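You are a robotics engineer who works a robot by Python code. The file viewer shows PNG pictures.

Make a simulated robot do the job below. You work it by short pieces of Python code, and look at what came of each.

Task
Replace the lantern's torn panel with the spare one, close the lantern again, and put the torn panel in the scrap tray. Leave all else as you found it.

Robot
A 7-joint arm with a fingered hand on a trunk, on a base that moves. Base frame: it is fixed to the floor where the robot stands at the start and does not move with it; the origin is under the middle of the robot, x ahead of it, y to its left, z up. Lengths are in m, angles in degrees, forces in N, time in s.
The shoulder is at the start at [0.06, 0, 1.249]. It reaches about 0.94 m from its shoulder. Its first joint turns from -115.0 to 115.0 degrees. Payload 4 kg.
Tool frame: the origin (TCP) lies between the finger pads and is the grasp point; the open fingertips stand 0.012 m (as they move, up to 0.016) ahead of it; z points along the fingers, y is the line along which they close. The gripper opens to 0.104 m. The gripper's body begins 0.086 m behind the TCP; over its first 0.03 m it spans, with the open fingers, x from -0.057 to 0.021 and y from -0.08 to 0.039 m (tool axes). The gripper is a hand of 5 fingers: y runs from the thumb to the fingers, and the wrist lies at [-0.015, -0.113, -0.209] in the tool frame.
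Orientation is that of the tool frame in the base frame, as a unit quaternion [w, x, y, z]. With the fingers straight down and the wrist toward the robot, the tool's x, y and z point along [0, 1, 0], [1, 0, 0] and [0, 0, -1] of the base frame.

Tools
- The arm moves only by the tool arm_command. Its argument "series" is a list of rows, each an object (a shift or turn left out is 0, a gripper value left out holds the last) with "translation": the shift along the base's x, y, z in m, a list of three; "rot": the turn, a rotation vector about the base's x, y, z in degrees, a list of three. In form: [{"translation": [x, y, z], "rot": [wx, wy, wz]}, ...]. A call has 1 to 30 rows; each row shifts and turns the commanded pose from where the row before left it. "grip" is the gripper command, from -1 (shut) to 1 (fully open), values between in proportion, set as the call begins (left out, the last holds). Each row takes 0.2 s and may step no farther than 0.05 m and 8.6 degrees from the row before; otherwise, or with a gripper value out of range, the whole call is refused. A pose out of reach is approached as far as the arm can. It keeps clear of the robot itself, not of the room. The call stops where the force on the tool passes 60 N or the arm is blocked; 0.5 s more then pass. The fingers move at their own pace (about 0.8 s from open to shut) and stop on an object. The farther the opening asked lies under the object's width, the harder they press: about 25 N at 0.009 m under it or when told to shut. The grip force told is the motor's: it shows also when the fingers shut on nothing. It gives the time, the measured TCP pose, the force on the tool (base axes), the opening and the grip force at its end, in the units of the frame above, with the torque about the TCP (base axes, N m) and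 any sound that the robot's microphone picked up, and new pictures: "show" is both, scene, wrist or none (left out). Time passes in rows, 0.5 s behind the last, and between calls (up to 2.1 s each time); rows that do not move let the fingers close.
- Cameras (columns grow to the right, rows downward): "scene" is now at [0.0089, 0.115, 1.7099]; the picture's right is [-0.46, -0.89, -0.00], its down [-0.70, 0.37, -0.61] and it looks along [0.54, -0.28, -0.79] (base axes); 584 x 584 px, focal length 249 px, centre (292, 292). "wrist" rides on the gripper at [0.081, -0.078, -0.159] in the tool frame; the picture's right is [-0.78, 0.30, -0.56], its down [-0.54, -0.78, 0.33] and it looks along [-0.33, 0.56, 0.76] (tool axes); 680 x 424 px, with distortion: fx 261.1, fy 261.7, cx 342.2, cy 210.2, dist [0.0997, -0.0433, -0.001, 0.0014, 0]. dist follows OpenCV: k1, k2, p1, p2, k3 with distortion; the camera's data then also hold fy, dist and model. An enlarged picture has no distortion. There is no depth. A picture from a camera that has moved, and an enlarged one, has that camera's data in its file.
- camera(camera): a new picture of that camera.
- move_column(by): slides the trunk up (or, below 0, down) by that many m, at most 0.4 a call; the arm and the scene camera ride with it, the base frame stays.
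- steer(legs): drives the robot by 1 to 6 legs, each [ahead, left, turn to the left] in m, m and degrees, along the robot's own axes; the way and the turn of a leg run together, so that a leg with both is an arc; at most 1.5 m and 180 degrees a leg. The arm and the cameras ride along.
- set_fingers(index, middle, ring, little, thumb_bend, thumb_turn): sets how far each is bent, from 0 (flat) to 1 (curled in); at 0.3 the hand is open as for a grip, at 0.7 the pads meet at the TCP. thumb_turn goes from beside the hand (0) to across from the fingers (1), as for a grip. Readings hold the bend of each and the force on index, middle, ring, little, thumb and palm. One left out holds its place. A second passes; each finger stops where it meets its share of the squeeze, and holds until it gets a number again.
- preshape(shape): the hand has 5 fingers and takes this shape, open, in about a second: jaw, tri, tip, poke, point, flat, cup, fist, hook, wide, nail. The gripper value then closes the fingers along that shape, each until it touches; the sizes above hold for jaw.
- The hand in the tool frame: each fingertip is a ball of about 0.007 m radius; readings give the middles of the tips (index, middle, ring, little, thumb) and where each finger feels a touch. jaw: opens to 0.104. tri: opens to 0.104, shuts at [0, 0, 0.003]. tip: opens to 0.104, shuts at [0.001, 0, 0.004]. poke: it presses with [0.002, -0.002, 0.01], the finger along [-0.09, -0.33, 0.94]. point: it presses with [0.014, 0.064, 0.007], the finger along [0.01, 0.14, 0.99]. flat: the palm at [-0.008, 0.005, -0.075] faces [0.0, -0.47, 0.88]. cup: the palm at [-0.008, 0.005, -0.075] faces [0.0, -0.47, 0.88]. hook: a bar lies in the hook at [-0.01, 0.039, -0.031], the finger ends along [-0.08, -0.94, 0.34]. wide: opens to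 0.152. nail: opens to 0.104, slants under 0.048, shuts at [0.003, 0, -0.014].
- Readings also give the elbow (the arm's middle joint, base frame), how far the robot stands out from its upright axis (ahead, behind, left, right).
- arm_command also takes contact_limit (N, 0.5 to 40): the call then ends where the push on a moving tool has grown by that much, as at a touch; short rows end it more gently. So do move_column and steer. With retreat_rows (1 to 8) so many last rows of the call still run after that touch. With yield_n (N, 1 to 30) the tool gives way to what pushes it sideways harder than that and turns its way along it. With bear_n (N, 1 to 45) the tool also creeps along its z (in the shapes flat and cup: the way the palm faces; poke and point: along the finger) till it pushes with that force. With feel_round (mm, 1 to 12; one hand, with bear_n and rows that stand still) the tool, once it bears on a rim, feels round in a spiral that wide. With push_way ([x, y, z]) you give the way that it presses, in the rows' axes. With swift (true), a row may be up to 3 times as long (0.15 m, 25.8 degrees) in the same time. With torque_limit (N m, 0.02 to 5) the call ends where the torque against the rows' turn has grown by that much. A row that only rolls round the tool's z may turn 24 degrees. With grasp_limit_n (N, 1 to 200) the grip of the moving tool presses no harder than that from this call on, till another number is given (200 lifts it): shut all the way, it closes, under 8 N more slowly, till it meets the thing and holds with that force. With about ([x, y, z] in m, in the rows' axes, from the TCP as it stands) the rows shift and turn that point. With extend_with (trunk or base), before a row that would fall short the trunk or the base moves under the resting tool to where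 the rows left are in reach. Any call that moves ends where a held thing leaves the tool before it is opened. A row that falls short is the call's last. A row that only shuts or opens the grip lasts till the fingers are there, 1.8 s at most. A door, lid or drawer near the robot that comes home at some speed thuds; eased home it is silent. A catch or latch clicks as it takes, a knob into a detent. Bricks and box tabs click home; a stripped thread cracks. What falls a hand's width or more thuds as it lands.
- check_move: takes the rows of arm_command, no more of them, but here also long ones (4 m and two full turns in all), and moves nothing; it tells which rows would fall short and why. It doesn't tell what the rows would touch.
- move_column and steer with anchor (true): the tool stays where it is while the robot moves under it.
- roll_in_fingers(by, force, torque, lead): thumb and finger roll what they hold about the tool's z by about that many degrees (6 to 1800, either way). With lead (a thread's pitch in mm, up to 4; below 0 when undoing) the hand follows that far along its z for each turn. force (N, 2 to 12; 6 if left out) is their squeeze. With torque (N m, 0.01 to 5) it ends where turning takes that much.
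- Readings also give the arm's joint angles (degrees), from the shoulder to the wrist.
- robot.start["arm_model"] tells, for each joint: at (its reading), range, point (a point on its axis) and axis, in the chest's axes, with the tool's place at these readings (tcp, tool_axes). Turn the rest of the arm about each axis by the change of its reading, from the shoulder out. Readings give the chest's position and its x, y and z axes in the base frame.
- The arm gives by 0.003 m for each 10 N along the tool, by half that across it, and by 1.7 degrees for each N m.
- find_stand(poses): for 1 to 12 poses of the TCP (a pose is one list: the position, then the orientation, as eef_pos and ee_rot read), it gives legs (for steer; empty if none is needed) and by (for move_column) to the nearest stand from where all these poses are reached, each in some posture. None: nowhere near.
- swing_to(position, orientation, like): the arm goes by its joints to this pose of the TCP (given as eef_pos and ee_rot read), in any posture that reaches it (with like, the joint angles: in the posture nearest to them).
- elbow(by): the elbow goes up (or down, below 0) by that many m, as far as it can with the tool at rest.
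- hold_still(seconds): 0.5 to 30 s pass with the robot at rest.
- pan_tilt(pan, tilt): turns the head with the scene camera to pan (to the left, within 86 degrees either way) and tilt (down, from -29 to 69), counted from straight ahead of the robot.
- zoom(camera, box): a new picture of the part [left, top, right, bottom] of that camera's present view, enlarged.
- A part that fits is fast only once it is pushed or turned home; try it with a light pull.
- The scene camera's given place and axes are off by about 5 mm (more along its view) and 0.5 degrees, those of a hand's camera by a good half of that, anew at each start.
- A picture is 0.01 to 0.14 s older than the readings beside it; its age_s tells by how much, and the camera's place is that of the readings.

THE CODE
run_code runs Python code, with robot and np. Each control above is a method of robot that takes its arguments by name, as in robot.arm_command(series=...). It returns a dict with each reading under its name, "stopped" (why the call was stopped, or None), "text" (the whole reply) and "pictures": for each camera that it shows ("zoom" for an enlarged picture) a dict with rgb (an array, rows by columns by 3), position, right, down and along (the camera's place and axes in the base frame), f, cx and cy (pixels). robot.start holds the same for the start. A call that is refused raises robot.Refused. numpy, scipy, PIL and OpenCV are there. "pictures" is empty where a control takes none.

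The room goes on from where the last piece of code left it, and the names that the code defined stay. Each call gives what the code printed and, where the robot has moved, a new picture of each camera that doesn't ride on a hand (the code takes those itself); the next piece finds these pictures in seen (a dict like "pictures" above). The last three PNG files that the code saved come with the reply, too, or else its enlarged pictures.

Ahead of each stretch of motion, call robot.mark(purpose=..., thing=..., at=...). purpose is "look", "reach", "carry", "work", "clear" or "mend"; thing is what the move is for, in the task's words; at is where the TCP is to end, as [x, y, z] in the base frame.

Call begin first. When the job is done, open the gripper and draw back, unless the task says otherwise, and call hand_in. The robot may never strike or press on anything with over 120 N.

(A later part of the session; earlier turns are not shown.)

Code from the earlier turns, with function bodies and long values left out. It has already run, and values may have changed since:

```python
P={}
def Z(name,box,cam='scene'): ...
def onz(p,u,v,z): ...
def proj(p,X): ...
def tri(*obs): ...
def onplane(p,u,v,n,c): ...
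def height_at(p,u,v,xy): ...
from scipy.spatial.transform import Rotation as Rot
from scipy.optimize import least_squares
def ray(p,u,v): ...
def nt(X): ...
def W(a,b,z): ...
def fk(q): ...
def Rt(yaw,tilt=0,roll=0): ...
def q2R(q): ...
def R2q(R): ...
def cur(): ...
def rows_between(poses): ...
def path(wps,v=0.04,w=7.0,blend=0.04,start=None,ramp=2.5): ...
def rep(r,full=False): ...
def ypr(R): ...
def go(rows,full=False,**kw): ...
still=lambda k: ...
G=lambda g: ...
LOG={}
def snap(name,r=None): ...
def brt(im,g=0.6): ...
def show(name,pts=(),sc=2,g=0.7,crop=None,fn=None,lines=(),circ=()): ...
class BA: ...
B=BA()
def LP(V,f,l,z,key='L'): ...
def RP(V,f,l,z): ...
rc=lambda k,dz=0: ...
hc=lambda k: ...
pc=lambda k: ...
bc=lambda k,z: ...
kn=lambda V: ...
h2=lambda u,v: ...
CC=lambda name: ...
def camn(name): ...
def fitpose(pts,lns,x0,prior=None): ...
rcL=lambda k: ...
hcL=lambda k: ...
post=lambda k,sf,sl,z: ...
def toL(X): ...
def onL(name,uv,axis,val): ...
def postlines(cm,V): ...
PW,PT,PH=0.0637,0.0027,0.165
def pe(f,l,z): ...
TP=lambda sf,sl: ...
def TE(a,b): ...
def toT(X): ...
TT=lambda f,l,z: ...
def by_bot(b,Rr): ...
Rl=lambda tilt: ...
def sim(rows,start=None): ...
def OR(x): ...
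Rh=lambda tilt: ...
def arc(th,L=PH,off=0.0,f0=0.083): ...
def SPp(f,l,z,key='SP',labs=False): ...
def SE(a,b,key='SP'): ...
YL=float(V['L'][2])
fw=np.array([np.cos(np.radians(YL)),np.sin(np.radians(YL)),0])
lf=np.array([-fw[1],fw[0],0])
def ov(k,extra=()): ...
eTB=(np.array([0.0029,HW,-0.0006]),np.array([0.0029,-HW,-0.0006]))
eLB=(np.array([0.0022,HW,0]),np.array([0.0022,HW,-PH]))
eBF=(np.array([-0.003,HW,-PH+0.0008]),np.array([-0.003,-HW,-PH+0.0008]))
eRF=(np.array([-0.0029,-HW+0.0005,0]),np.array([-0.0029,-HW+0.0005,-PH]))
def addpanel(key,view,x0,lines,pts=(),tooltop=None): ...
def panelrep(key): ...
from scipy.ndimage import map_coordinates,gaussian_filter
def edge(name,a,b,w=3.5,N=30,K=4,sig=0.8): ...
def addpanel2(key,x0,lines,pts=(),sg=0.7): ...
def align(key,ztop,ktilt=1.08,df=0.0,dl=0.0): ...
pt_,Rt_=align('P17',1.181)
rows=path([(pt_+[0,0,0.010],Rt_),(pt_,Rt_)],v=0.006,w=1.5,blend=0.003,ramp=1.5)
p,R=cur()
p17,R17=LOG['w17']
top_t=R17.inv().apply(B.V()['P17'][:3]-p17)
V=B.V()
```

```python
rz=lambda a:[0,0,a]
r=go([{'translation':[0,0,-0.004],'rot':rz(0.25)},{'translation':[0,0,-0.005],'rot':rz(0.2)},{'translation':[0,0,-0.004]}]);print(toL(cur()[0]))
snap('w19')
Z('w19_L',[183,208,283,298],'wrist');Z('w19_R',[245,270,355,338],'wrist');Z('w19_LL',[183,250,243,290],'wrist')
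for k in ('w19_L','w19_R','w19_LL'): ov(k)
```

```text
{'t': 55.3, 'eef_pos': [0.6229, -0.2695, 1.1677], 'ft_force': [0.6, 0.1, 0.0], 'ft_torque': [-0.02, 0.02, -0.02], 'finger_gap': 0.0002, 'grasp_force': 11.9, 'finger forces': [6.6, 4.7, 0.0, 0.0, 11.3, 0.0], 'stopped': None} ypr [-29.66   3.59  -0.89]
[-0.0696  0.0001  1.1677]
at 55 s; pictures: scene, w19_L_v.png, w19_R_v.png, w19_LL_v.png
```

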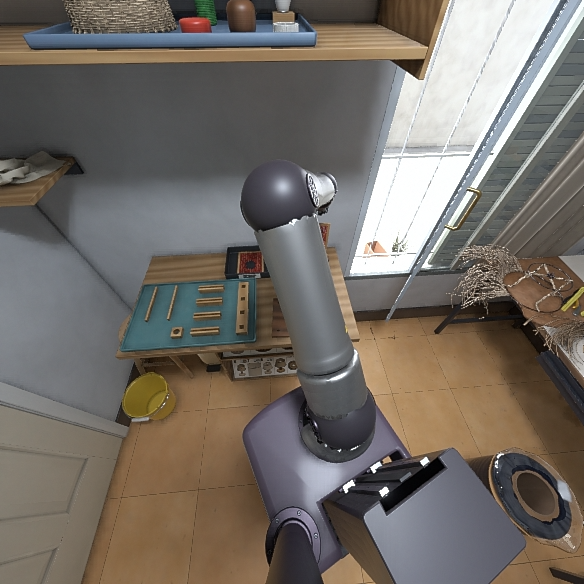

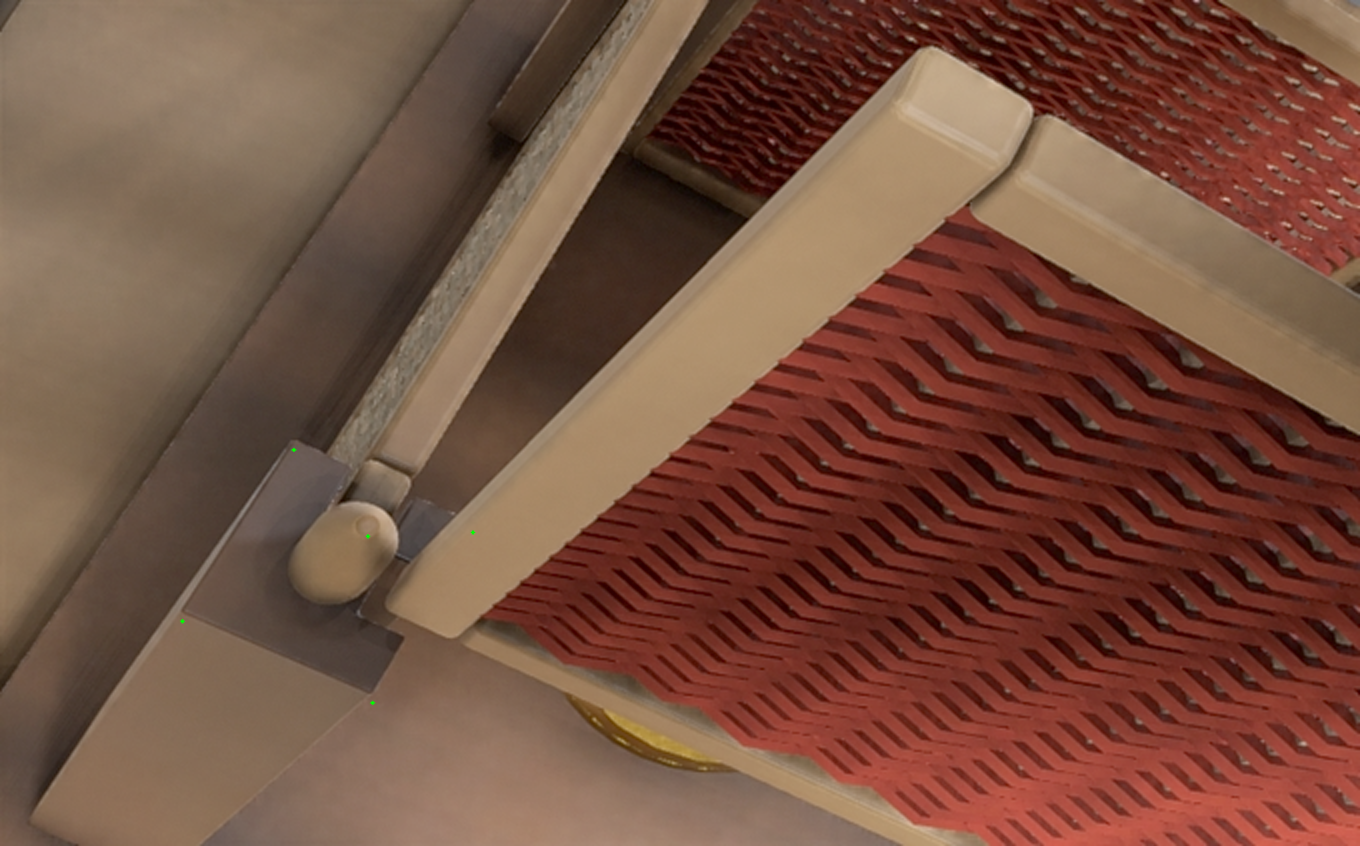

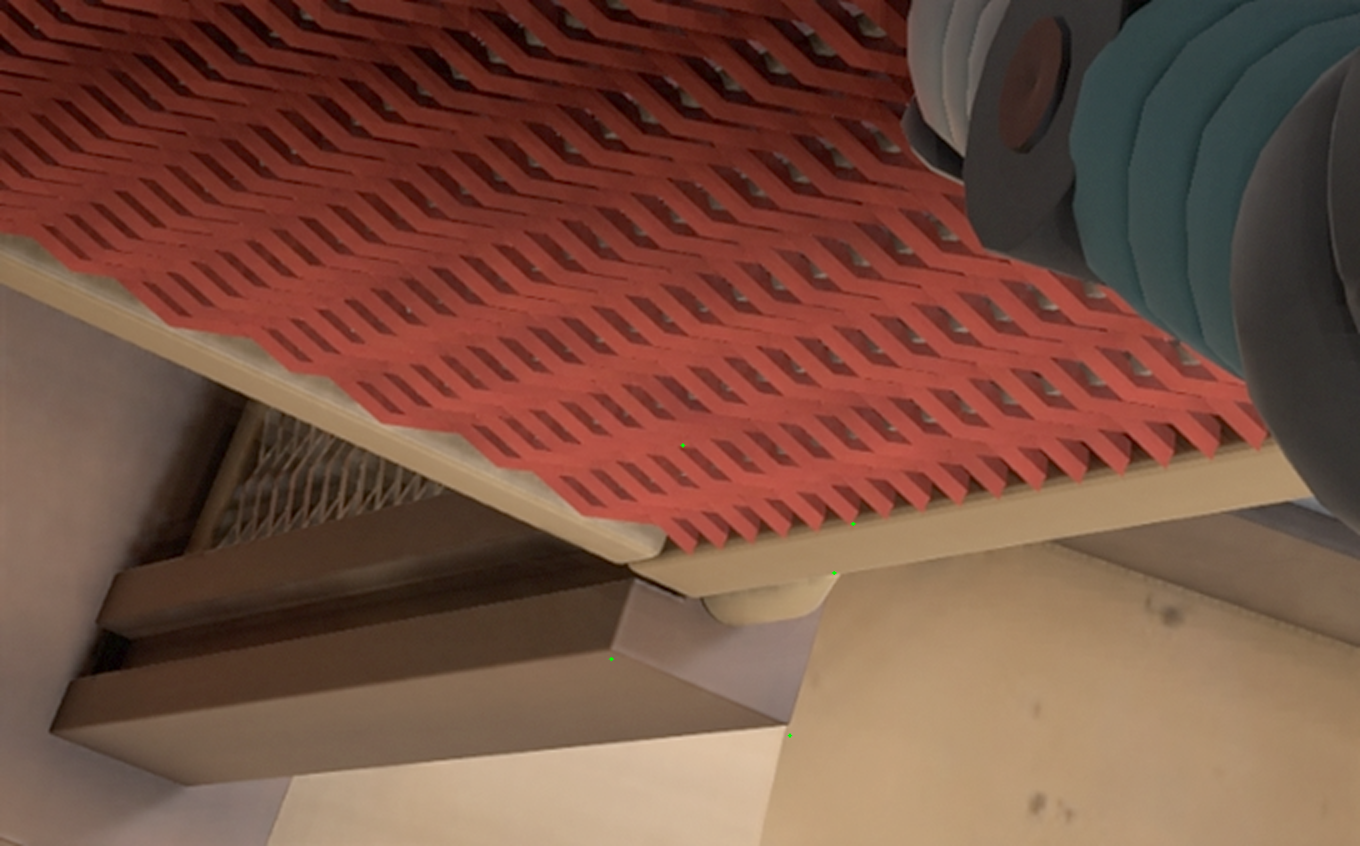

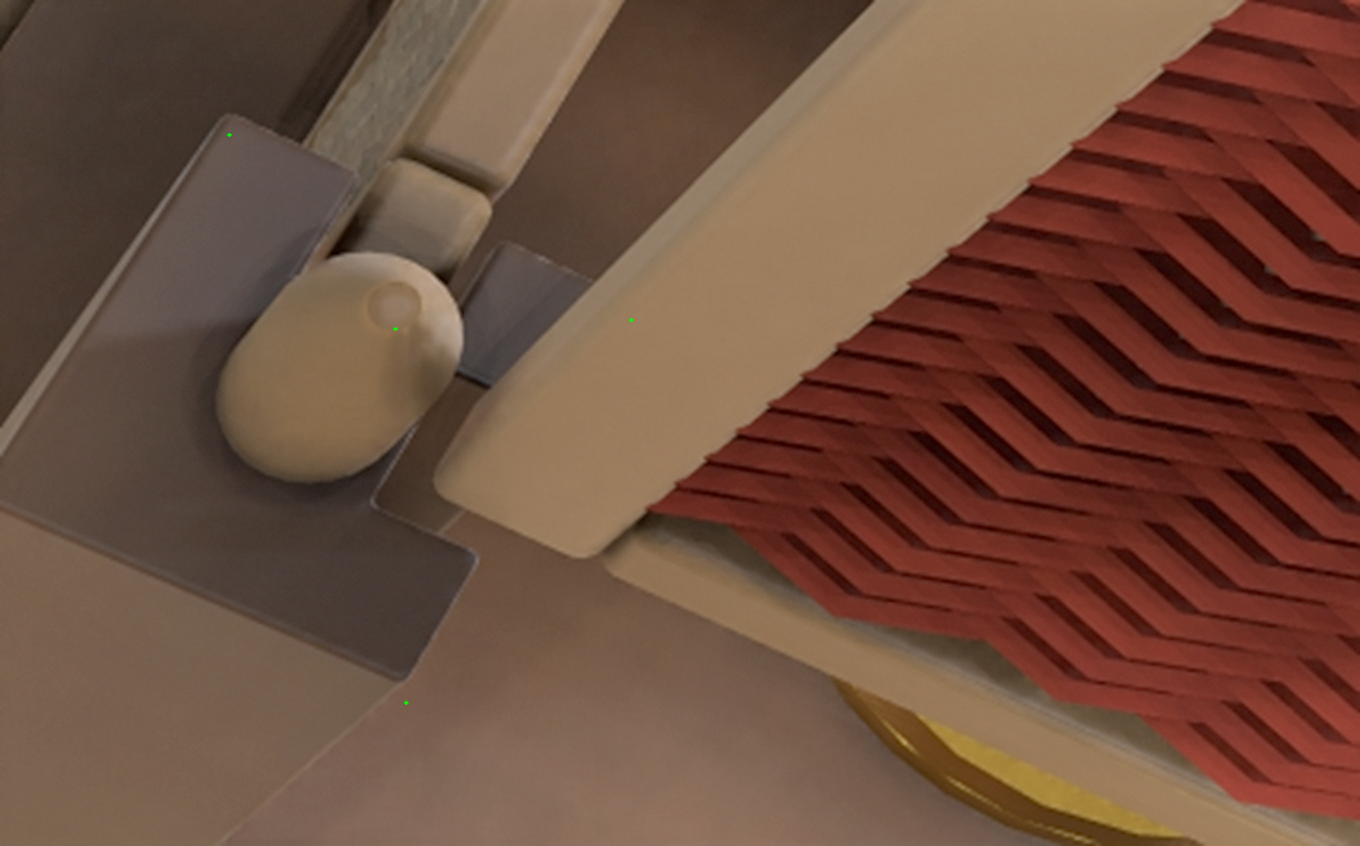

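```python
B.add('v_w19',np.zeros(6),[.0008]*3+[.3]*3)
B.pt('w19_LL',h2(226,112),post('FL',1,1,'zp'),1.5);B.pt('w19_L',h2(181,612),post('FL',-1,1,'zp'),1);B.pt('w19_LL',h2(404,683),post('FL',-1,-1,'zp'),1.5);B.pt('w19_LL',h2(394,305),pc('FL'),1.5)
B.pt('w19_R',h2(612,649),post('FR',-1,1,'zp'),1);B.pt('w19_R',h2(787,725),post('FR',-1,-1,'zp'),1);B.pt('w19_R',h2(49,731),post('FR',-1,1,'zb'),1.5);B.pt('w19_R',h2(186,786),post('FR',-1,-1,'zb'),1.5)
B.pt('w19_L',h2(29,822),post('FL',-1,1,'zb'),1.5)
p,R=cur()
addpanel2('P19',np.r_[p+R.apply(top_t),YL,0,0],
 [('w19_L',[(1070,126),(1325,273)],eTB),('w19_L',[(870,100),(470,504)],eLB),('w19_LL',[(860,14),(600,272)],eLB),('w19_L',[(490,659),(880,834)],eBF),('w19_R',[(10,290),(600,556)],eBF),('w19_R',[(850,572),(1280,502)],eRF)],
 [('w19_L',(1037,114),[0.0025,0.055,-0.0008]),('w19_LL',(601,558),[-0.0027,0.055,-PH+0.0008]),('w19_R',(629,566),[-0.0027,-0.055,-PH+0.0008])])
B.solve(1.8);panelrep('P19');B.pr('v_w19')
V=B.V()
print('groove L',[onL('w19_LL',h2(*uv),2,V['zp']) for uv in [(373,503),(480,555),(460,375)]]);print('groove R',[onL('w19_R',h2(*uv),2,V['zp']) for uv in [(636,579),(686,599)]])
```

```text
w19_L offs -0.45 0.49 mad 0.06
w19_L offs 0.67 0.63 mad 0.06
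w19_LL offs -0.55 -2.04 mad 0.04
w19_L offs -0.7 0.35 mad 0.07
w19_R offs -1.28 0.06 mad 0.03
w19_R offs 0.3 0.14 mad 0.06
cost 72.90489348447466 464
w1_fing tip [317. 311.] [20.3  0.9]
w2_k tip [302.  94.] [-1.9 -8.7]
w6_rail tip [502.5  67.5] [-1.8  9.7]
w6_rail tip [568. 112.] [-1.5  6.3]
w14_R  [400.  69. 515. 137.] [-2.7  0.1]
s14_sp  [ 83.5 248.5] [ 2.9 -0.9]
ypr rel -0.5715339939939241 -0.055484401869814334 -0.032789882916122226 sd [0.0004 0.0005 0.0007 0.1421 0.084  0.0876]
top [-0.0705 -0.0007  1.1694]
botL [-0.07    0.0632  1.0043]
botR [-0.0713 -0.0648  1.0044]
v_w19 [ 0.0001  0.0005  0.0002 -0.0706 -0.023  -0.072 ] +- [0.0005 0.0004 0.0004 0.0738 0.0848 0.0732]
groove L [array([-0.0735,  0.0647,  1.0005]), array([-0.0737,  0.059 ,  1.0005]), array([-0.066 ,  0.0643,  1.0005])]
groove R [array([-0.0737, -0.0594,  1.0005]), array([-0.0735, -0.0653,  1.0005])]
at 55 s; pictures: none, as the robot has not moved
```

```python
d=0.0009*fw+0.0004*lf+[0,0,-0.0015]
r=go([{'translation':list(map(float,d)),'rot':rz(0.5)}]);print(toL(cur()[0]))
snap('w20')
Z('w20_L',[183,208,283,298],'wrist');Z('w20_R',[245,270,355,338],'wrist');Z('w20_LL',[183,250,243,290],'wrist')
for k in ('w20_L','w20_R','w20_LL'): ov(k)
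```

```text
{'t': 56.0, 'eef_pos': [0.6237, -0.2683, 1.1663], 'ft_force': [-0.3, 0.5, -0.8], 'ft_torque': [-0.01, -0.01, 0.01], 'finger_gap': 0.0002, 'grasp_force': 11.6, 'finger forces': [6.6, 4.8, 0.0, 0.0, 11.3, 0.0], 'stopped': None} ypr [-28.73   3.43  -0.96]
[-0.0694  0.0014  1.1663]
at 56 s; pictures: scene, w20_L_v.png, w20_R_v.png, w20_LL_v.png
```

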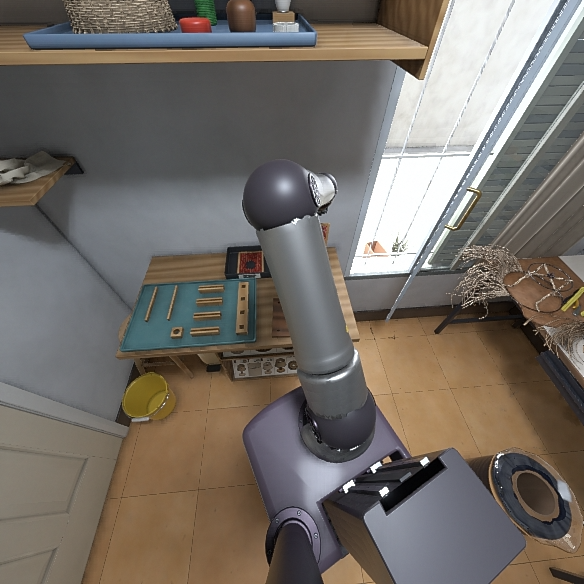

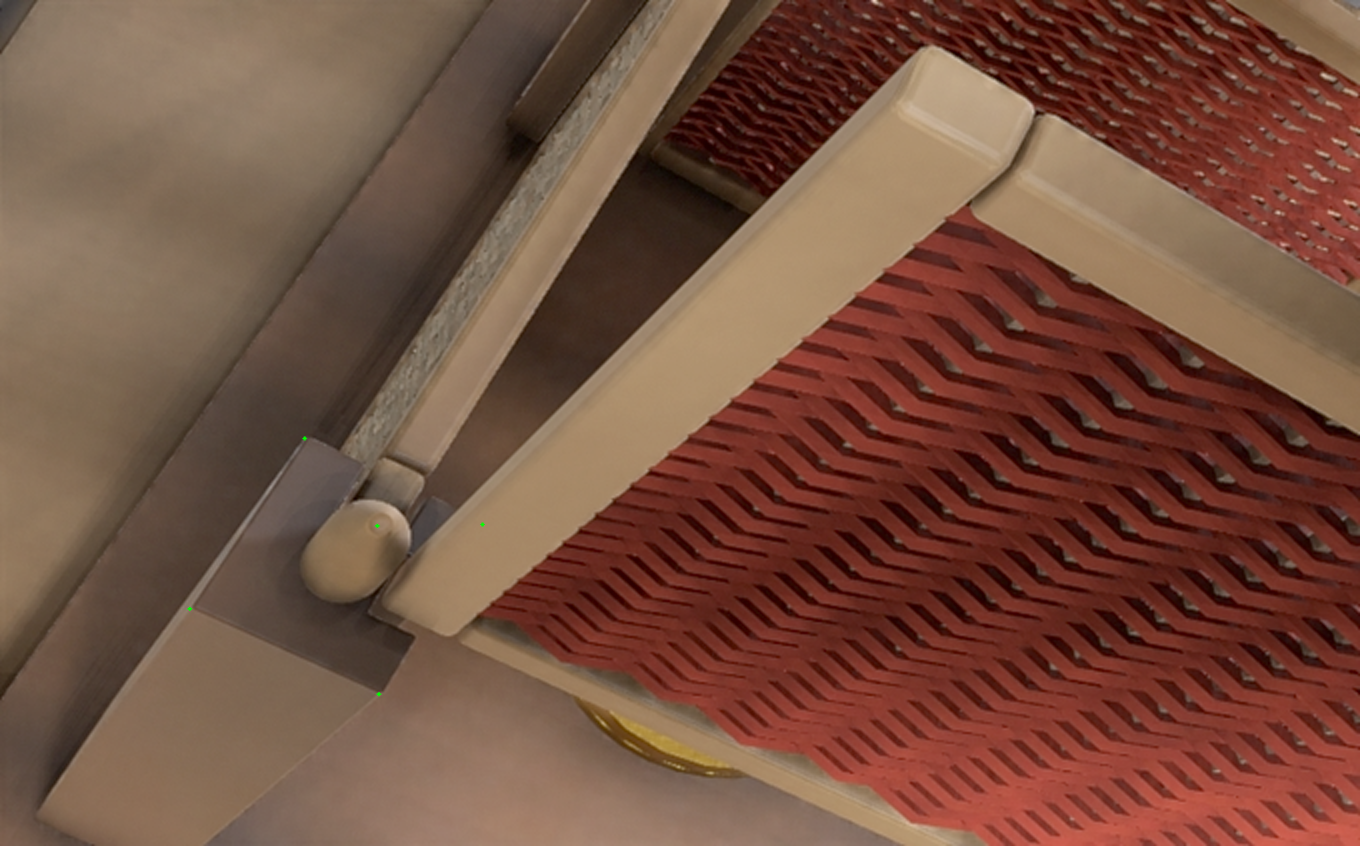

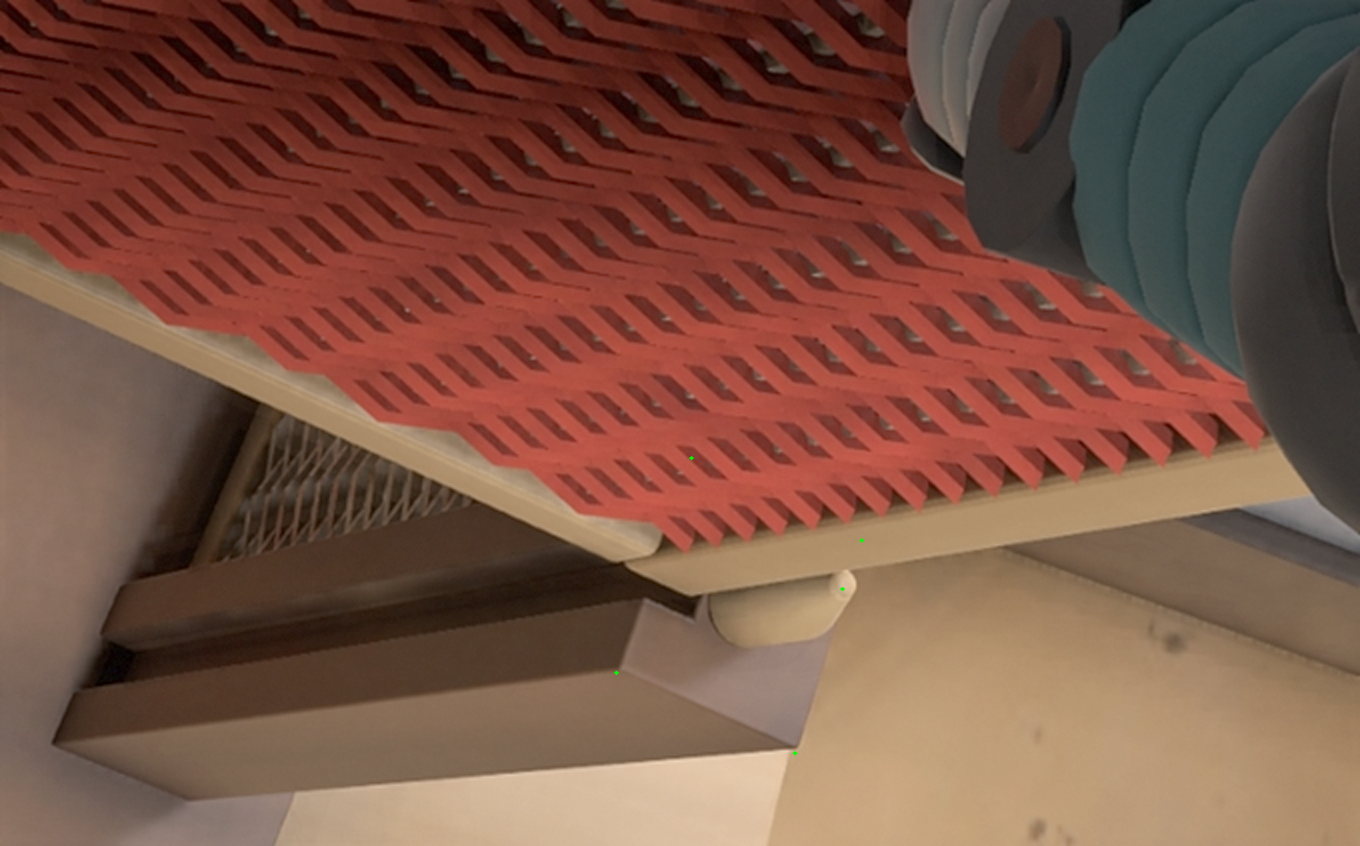

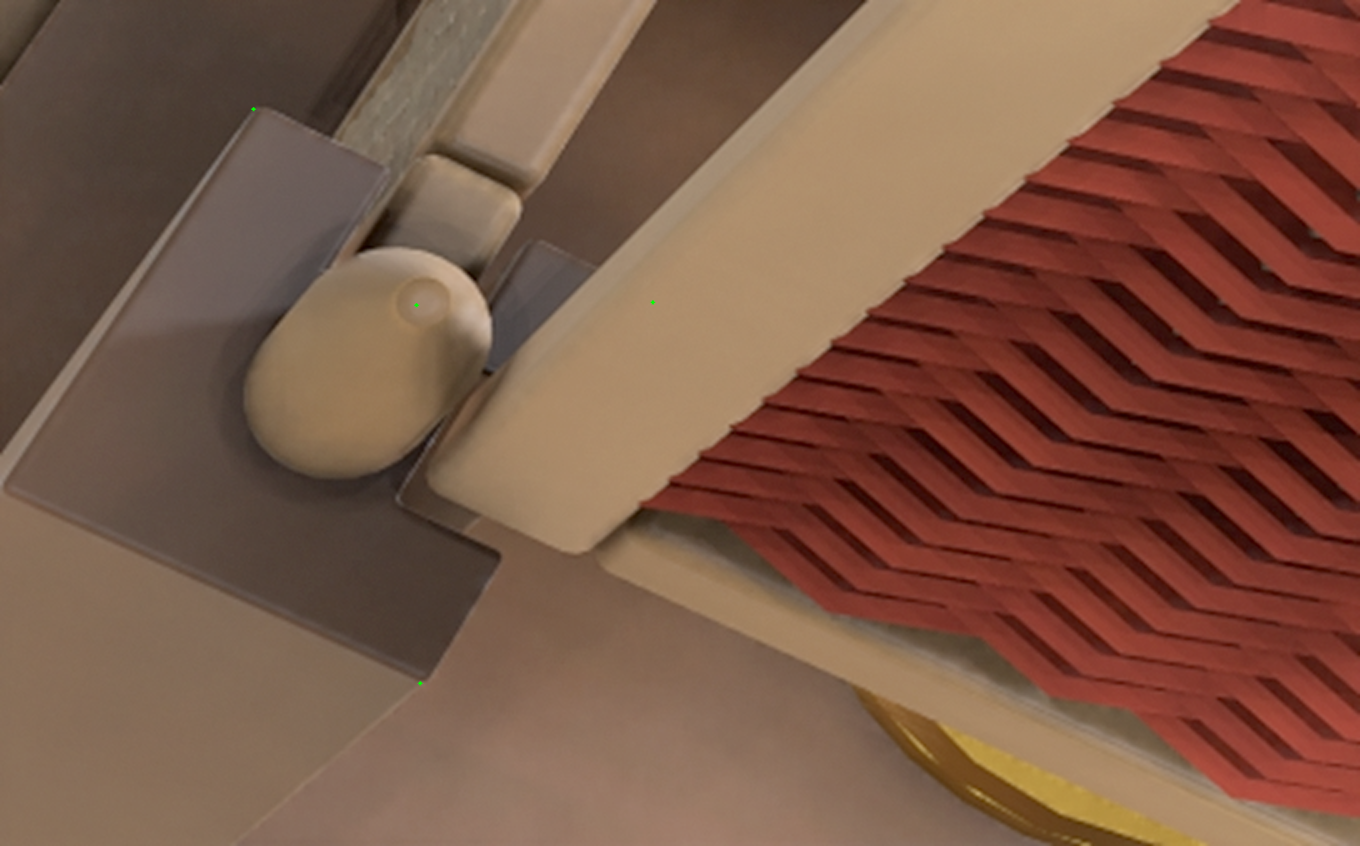

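```python
B.add('v_w20',np.zeros(6),[.0008]*3+[.3]*3)
B.pt('w20_LL',h2(260,104),post('FL',1,1,'zp'),1.5);B.pt('w20_L',h2(193,608),post('FL',-1,1,'zp'),1);B.pt('w20_LL',h2(426,683),post('FL',-1,-1,'zp'),1.5);B.pt('w20_LL',h2(424,302),pc('FL'),1.5)
B.pt('w20_R',h2(619,670),post('FR',-1,1,'zp'),1);B.pt('w20_R',h2(797,747),post('FR',-1,-1,'zp'),1);B.pt('w20_R',h2(52,743),post('FR',-1,1,'zb'),1.5);B.pt('w20_R',h2(188,800),post('FR',-1,-1,'zb'),1.5)
B.pt('w20_L',h2(37,817),post('FL',-1,1,'zb'),1.5);B.pt('w20_R',h2(845,584),pc('FR'),1.2)
p,R=cur()
addpanel2('P20',np.r_[p+R.apply(top_t),YL,0,0],
 [('w20_L',[(1070,126),(1325,273)],eTB),('w20_L',[(870,100),(470,504)],eLB),('w20_LL',[(852,14),(610,252)],eLB),('w20_L',[(490,658),(880,833)],eBF),('w20_R',[(10,289),(600,555)],eBF),('w20_R',[(870,567),(1280,501)],eRF)],
 [('w20_L',(1037,113),[0.0025,0.055,-0.0008]),('w20_LL',(594,553),[-0.0027,0.055,-PH+0.0008]),('w20_R',(625,564),[-0.0027,-0.055,-PH+0.0008])])
B.solve(1.8);panelrep('P20');B.pr('v_w20')
V=B.V()
print('groove L',[onL('w20_LL',h2(*uv),2,V['zp']) for uv in [(398,501),(504,555),(487,374)]]);print('groove R',[onL('w20_R',h2(*uv),2,V['zp']) for uv in [(644,597),(695,619)]])
```

```text
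w20_L offs -0.91 0.27 mad 0.1
w20_L offs 0.8 2.22 mad 0.05
w20_LL offs -0.68 -2.0 mad 0.03
w20_L offs -0.53 0.67 mad 0.07
w20_R offs -1.04 0.46 mad 0.06
w20_R offs 0.0 0.0 mad 0.1
cost 77.53395786166926 520
w1_fing tip [317. 311.] [19.9  1.2]
w2_k tip [302.  94.] [-2.  -8.6]
w6_rail tip [502.5  67.5] [-2.   9.8]
w6_rail tip [568. 112.] [-1.7  6.4]
w14_R  [400.  69. 515. 137.] [-2.7  0.1]
s14_sp  [ 83.5 248.5] [ 2.9 -0.9]
ypr rel 0.3255501908639964 -0.11843157161756222 0.056454802637753584 sd [0.0004 0.0005 0.0007 0.141  0.0825 0.0881]
top [-0.0694  0.0004  1.1676]
botL [-0.0701  0.0645  1.0027]
botR [-0.0694 -0.0635  1.0026]
v_w20 [ 0.0001 -0.0004 -0.0003 -0.1074 -0.0228  0.0222] +- [0.0005 0.0004 0.0004 0.0727 0.0842 0.0697]
groove L [array([-0.0736,  0.0647,  1.0008]), array([-0.0738,  0.059 ,  1.0008]), array([-0.0662,  0.0643,  1.0008])]
groove R [array([-0.0737, -0.0591,  1.0008]), array([-0.0735, -0.0652,  1.0008])]
at 56 s; pictures: none, as the robot has not moved
```

```python
robot.mark(purpose='work',thing="spare panel",at=list(map(float,cur()[0]-[0,0,0.171])))
rows=[{'translation':list(map(float,-0.0005*lf+[0,0,-0.0007]))}]+[{'translation':[0,0,-z]} for z in (0.001,0.0015,0.0015,0.002,0.003,0.004,0.005)]
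r=go(rows,contact_limit=3,full=True);print(toL(cur()[0]))
snap('w21')
Z('w21_L',[183,208,283,298],'wrist');Z('w21_R',[245,270,355,338],'wrist')
for k in ('w21_L','w21_R'): ov(k)
```

```text
t: 58.0
eef_pos: [0.6239, -0.2702, 1.1477]
ee_rot: [0.03, 0.86, 0.509, 0.008]
ft_force: [0.3, 0.9, 0.3]
ft_torque: [-0.01, -0.01, 0.01]
finger_gap: 0.0002
grasp_force: 12.5
shape: tri
bend: [0.69, 0.7, 1.0, 1.0, 0.69, 1.0]
finger forces: [6.6, 4.8, 0.1, 0.0, 11.3, 0.0]
fingertips: [[0.0088, 0.0079, 0.0046], [-0.008, 0.0073, 0.0038], [-0.0253, -0.0039, -0.0656], [-0.0369, -0.0048, -0.0712], [0.0011, -0.0092, 0.0028]]
touch: [[0.0091, 0.0023, 0.0035], [-0.0082, 0.0023, 0.0043], -, -, [0.0006, -0.0044, 0.0031]]
joint angles: [1.9, 39.7, -35.9, 87.1, 48.4, 23.4, -33.4]
elbow: [0.288, -0.0059, 1.5179]
joints allow a turn about the tool's z of: [120.0, -120.0]
trunk travel left (down, up): [-0.829, 0.161]
robot x, y, heading: [-0.0011, 0.003, -0.0]
stands out: [0.665, 0.276, 0.276, 0.332]
chest position: [0.0021, 0.0004, 1.2483]
chest axes: [[1.0, 0.0, -0.0018], [0.0, 1.0, -0.0001], [0.0018, 0.0001, 1.0]]
head pan, tilt: [-27.5, 52.1]
[-0.0682 -0.0002  1.1477]
at 58 s; pictures: scene, w21.png, w21_L_v.png, w21_R_v.png
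```

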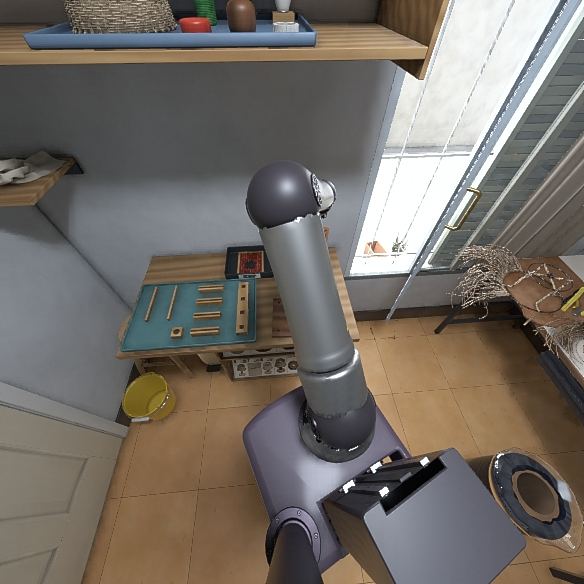

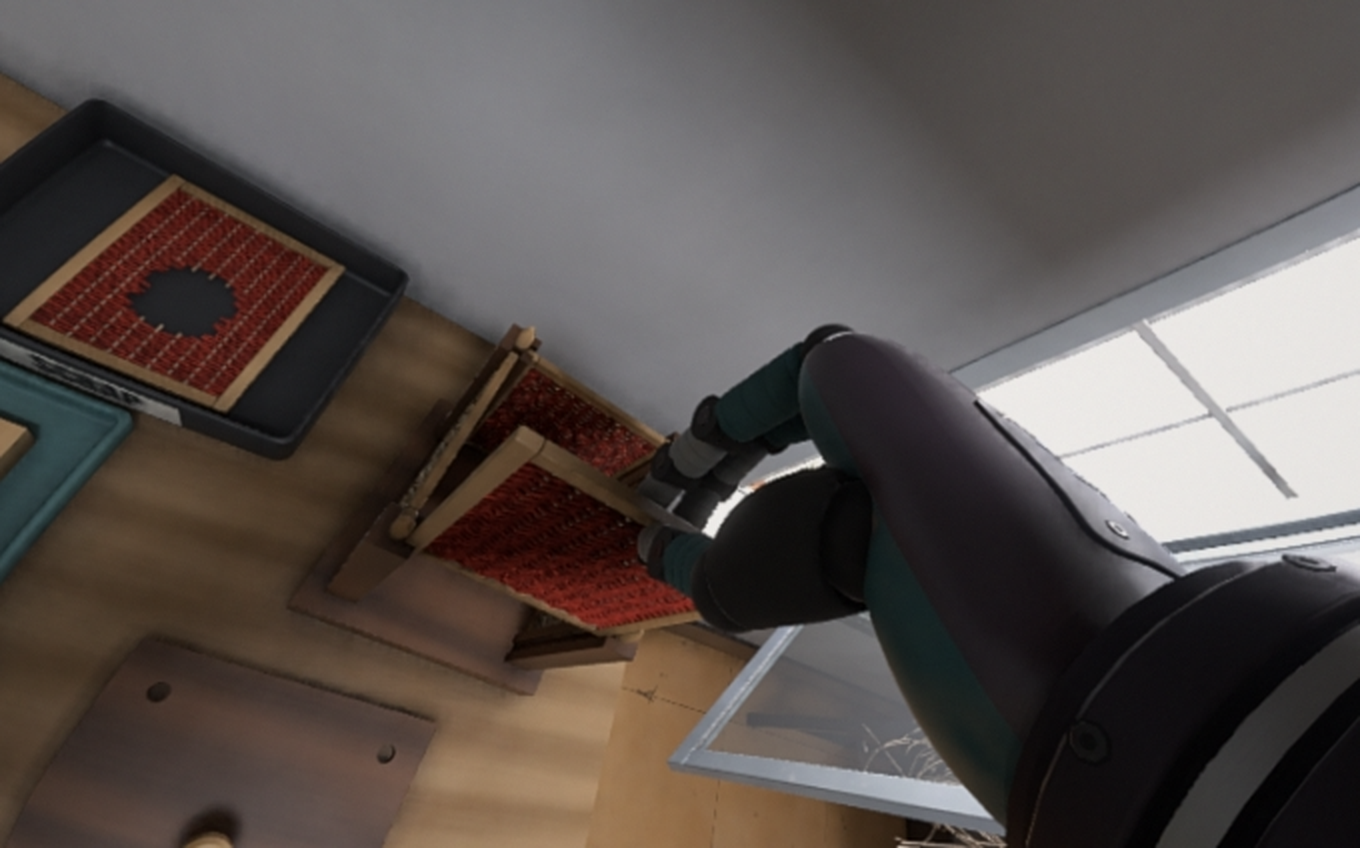

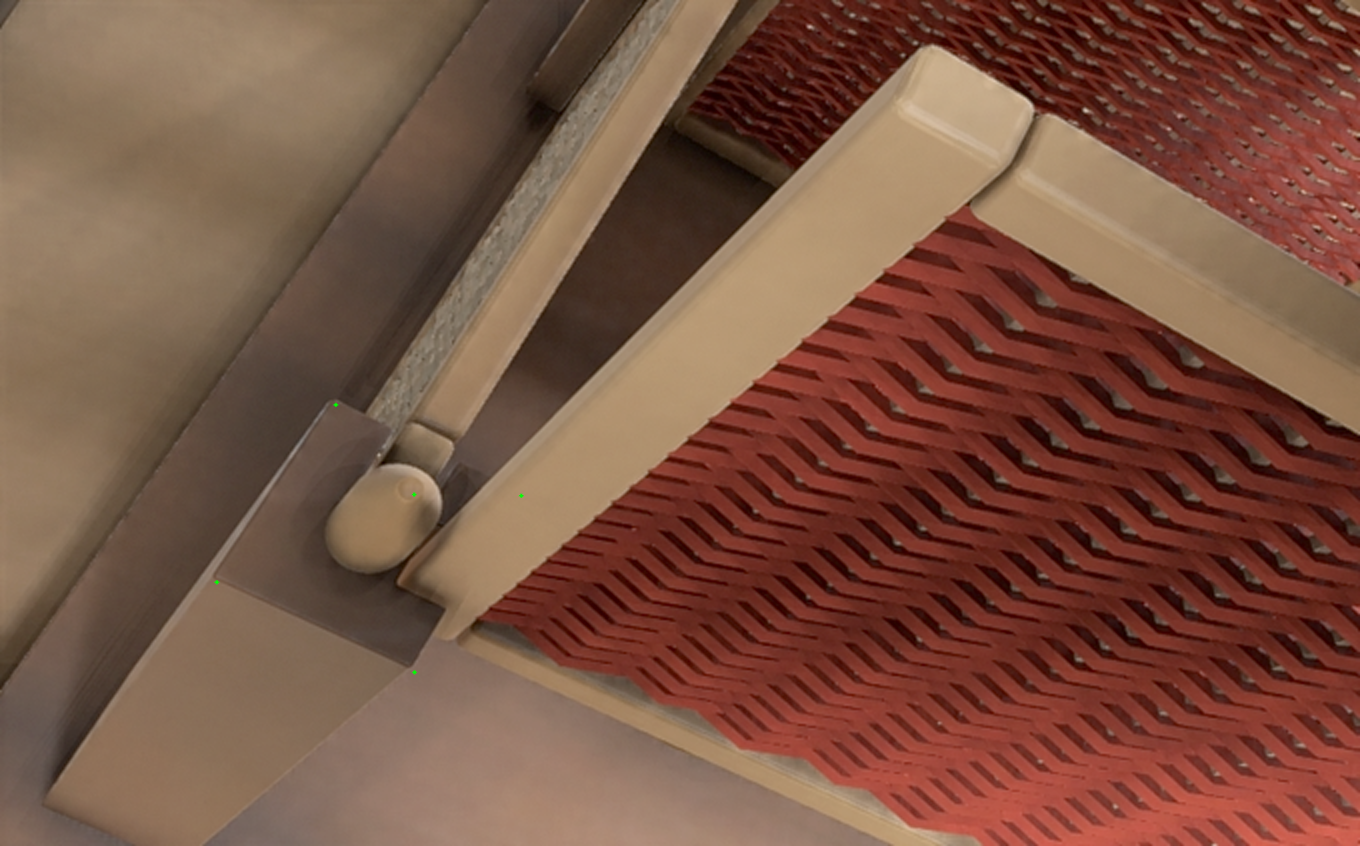

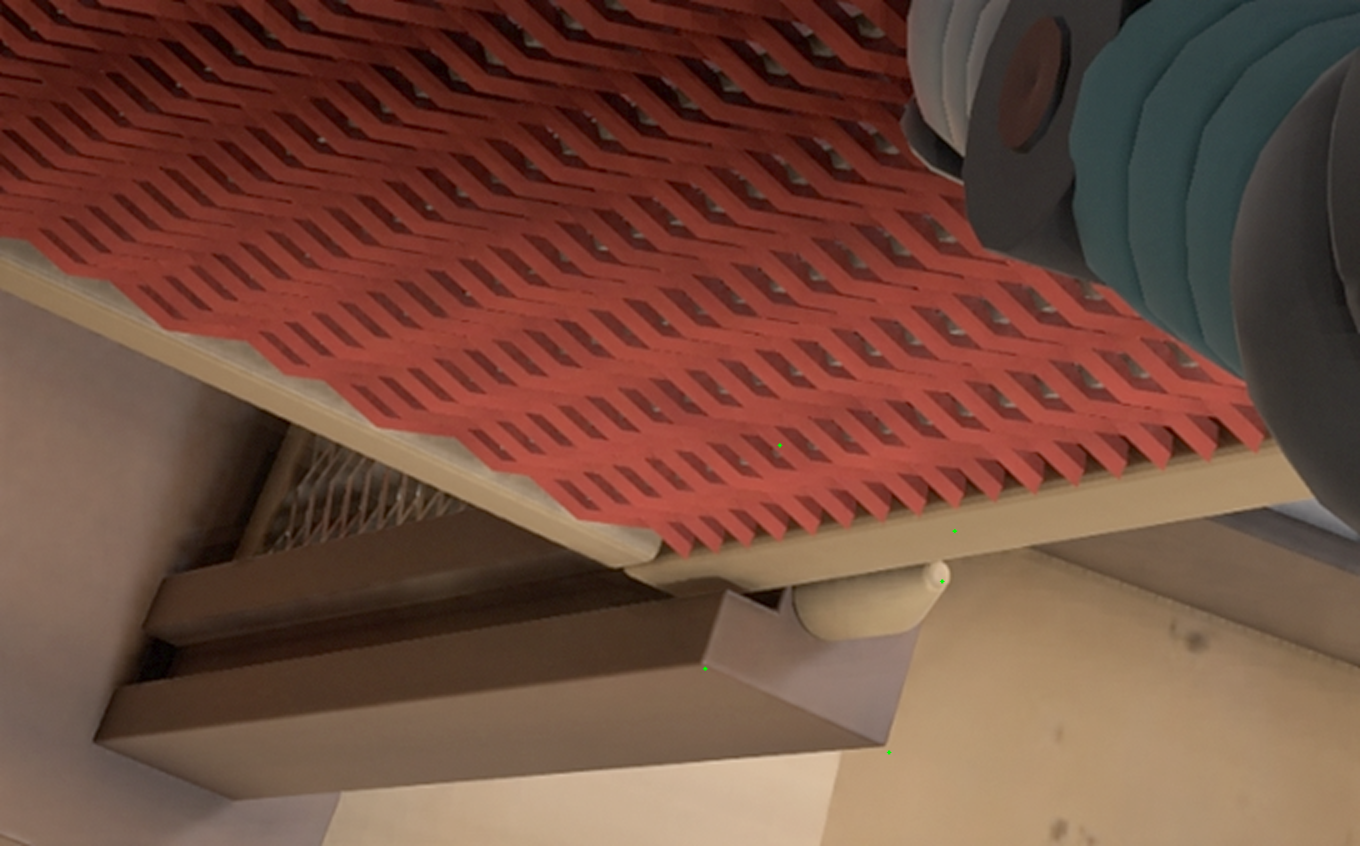

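```python
rows=[{'translation':list(map(float,-0.0008*fw/20+[0,0,-0.0073]))}]*20+[{'translation':[0,0,-0.002]}]*2+[{'translation':[0,0,-0.0012]}]*6
r=go(rows,contact_limit=4,full=True);print(toL(cur()[0]))
snap('w22')
Z('w22_L',[205,180,335,290],'wrist');Z('w22_R',[255,280,375,355],'wrist')
for k in ('w22_L','w22_R'): ov(k)
```

```text
t: 65.9
eef_pos: [0.6249, -0.2706, 0.994]
ee_rot: [0.03, 0.86, 0.509, 0.009]
ft_force: [0.4, -0.4, 0.2]
ft_torque: [-0.01, 0.0, 0.01]
finger_gap: 0.0015
grasp_force: 11.7
shape: tri
bend: [0.7, 0.7, 1.0, 1.0, 0.68, 1.0]
finger forces: [6.5, 5.5, 0.0, 0.1, 12.4, 0.0]
fingertips: [[0.0086, 0.0063, 0.0036], [-0.008, 0.0073, 0.0038], [-0.0253, -0.0039, -0.0656], [-0.0369, -0.0048, -0.0712], [0.0011, -0.0092, 0.0028]]
touch: [[0.0091, 0.0016, 0.0041], [-0.0092, 0.0018, 0.004], -, -, [0.0017, -0.0038, 0.0033]]
joint angles: [24.7, 51.6, -2.3, 88.7, 54.2, -1.3, -51.5]
elbow: [0.308, -0.1165, 1.4641]
joints allow a turn about the tool's z of: [10.0, -130.0]
trunk travel left (down, up): [-0.829, 0.161]
robot x, y, heading: [-0.0011, 0.003, -0.0]
stands out: [0.665, 0.276, 0.276, 0.333]
chest position: [0.002, 0.0001, 1.2483]
chest axes: [[1.0, 0.0, -0.0017], [0.0, 1.0, 0.0002], [0.0017, -0.0002, 1.0]]
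head pan, tilt: [-27.5, 52.1]
stopped in row 28: the force on the tool changed by as much as was asked; the commanded pose now lies on the row's line, as far along as the tool got
[-0.0671 -0.0001  0.994 ]
at 66 s; pictures: scene, w22.png, w22_L_v.png, w22_R_v.png
```

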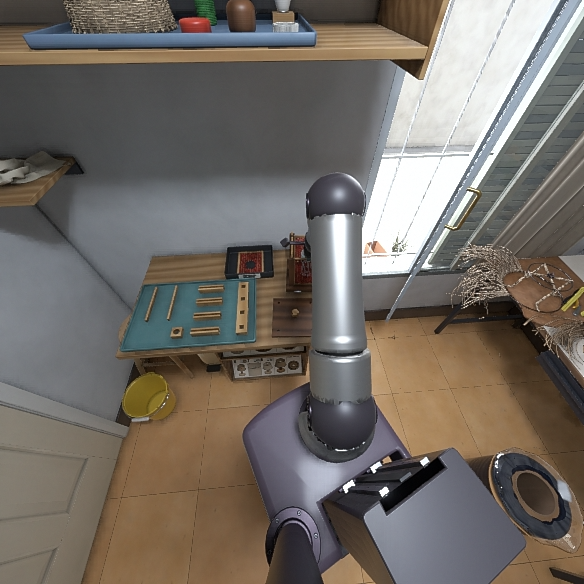

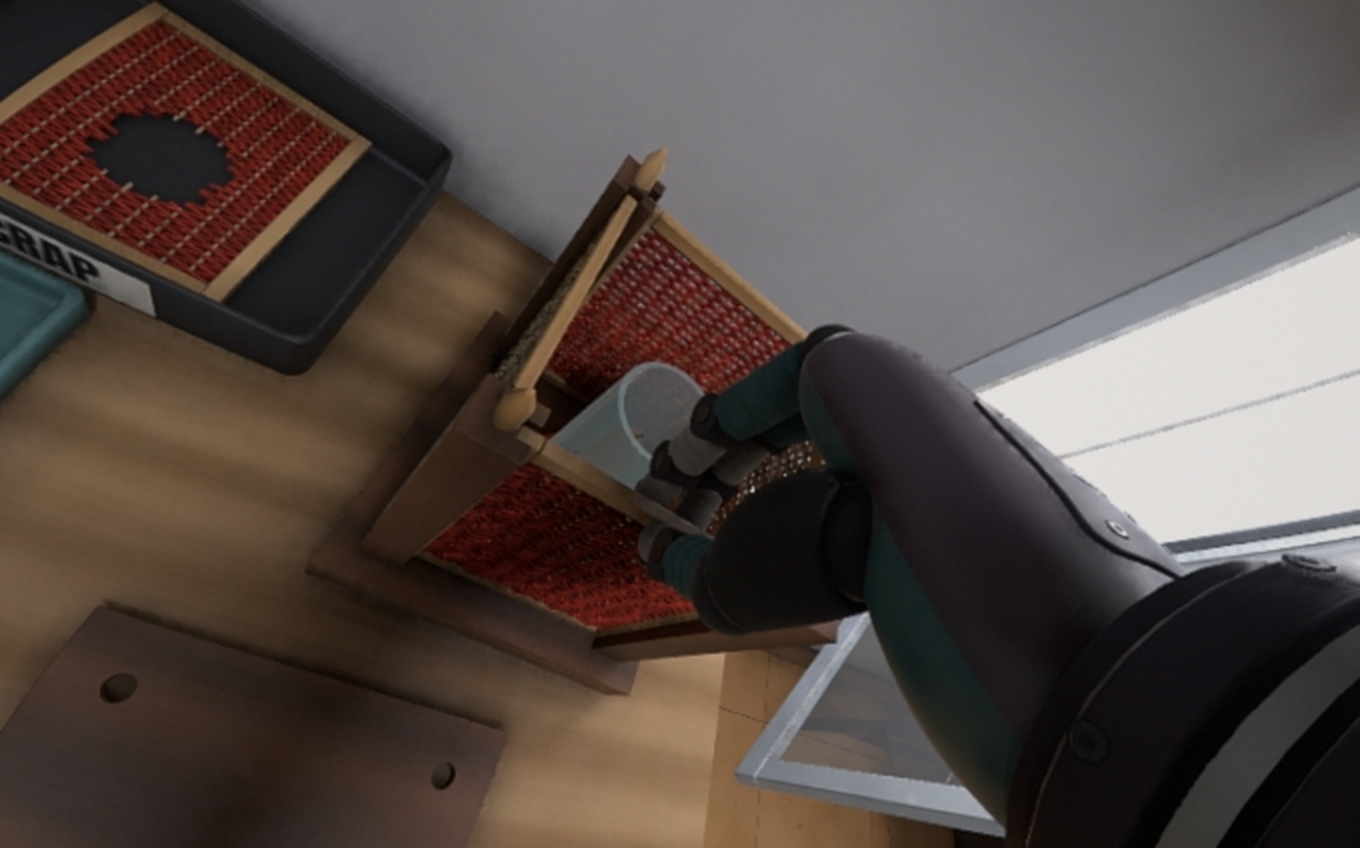

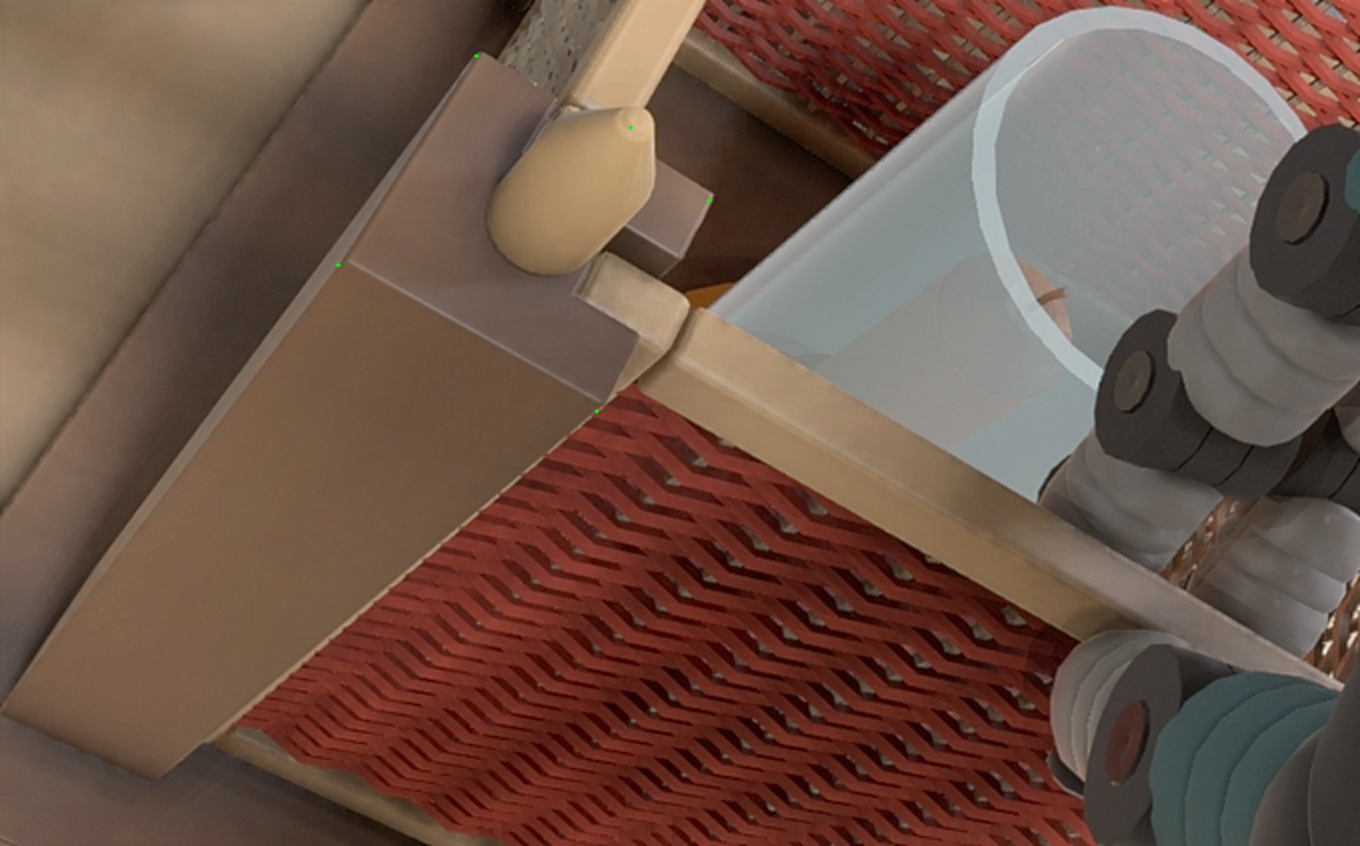

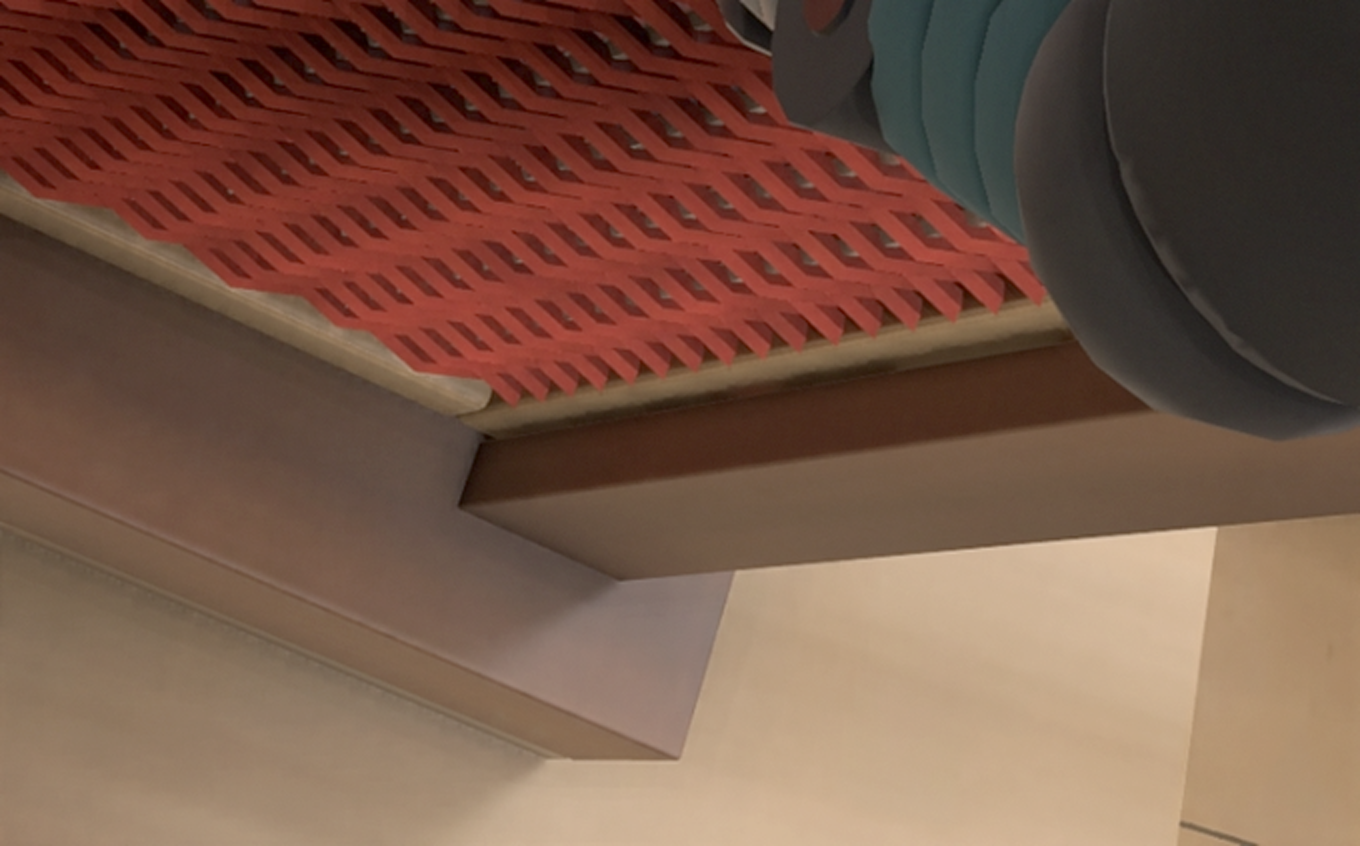

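```python
Z('w22_roof',[20,280,280,424],'wrist');show('w22_roof')
Z('s22_roof',[265,285,325,345]);show('s22_roof')
```

```text
at 66 s; pictures: w22_roof_v.png, s22_roof_v.png
```

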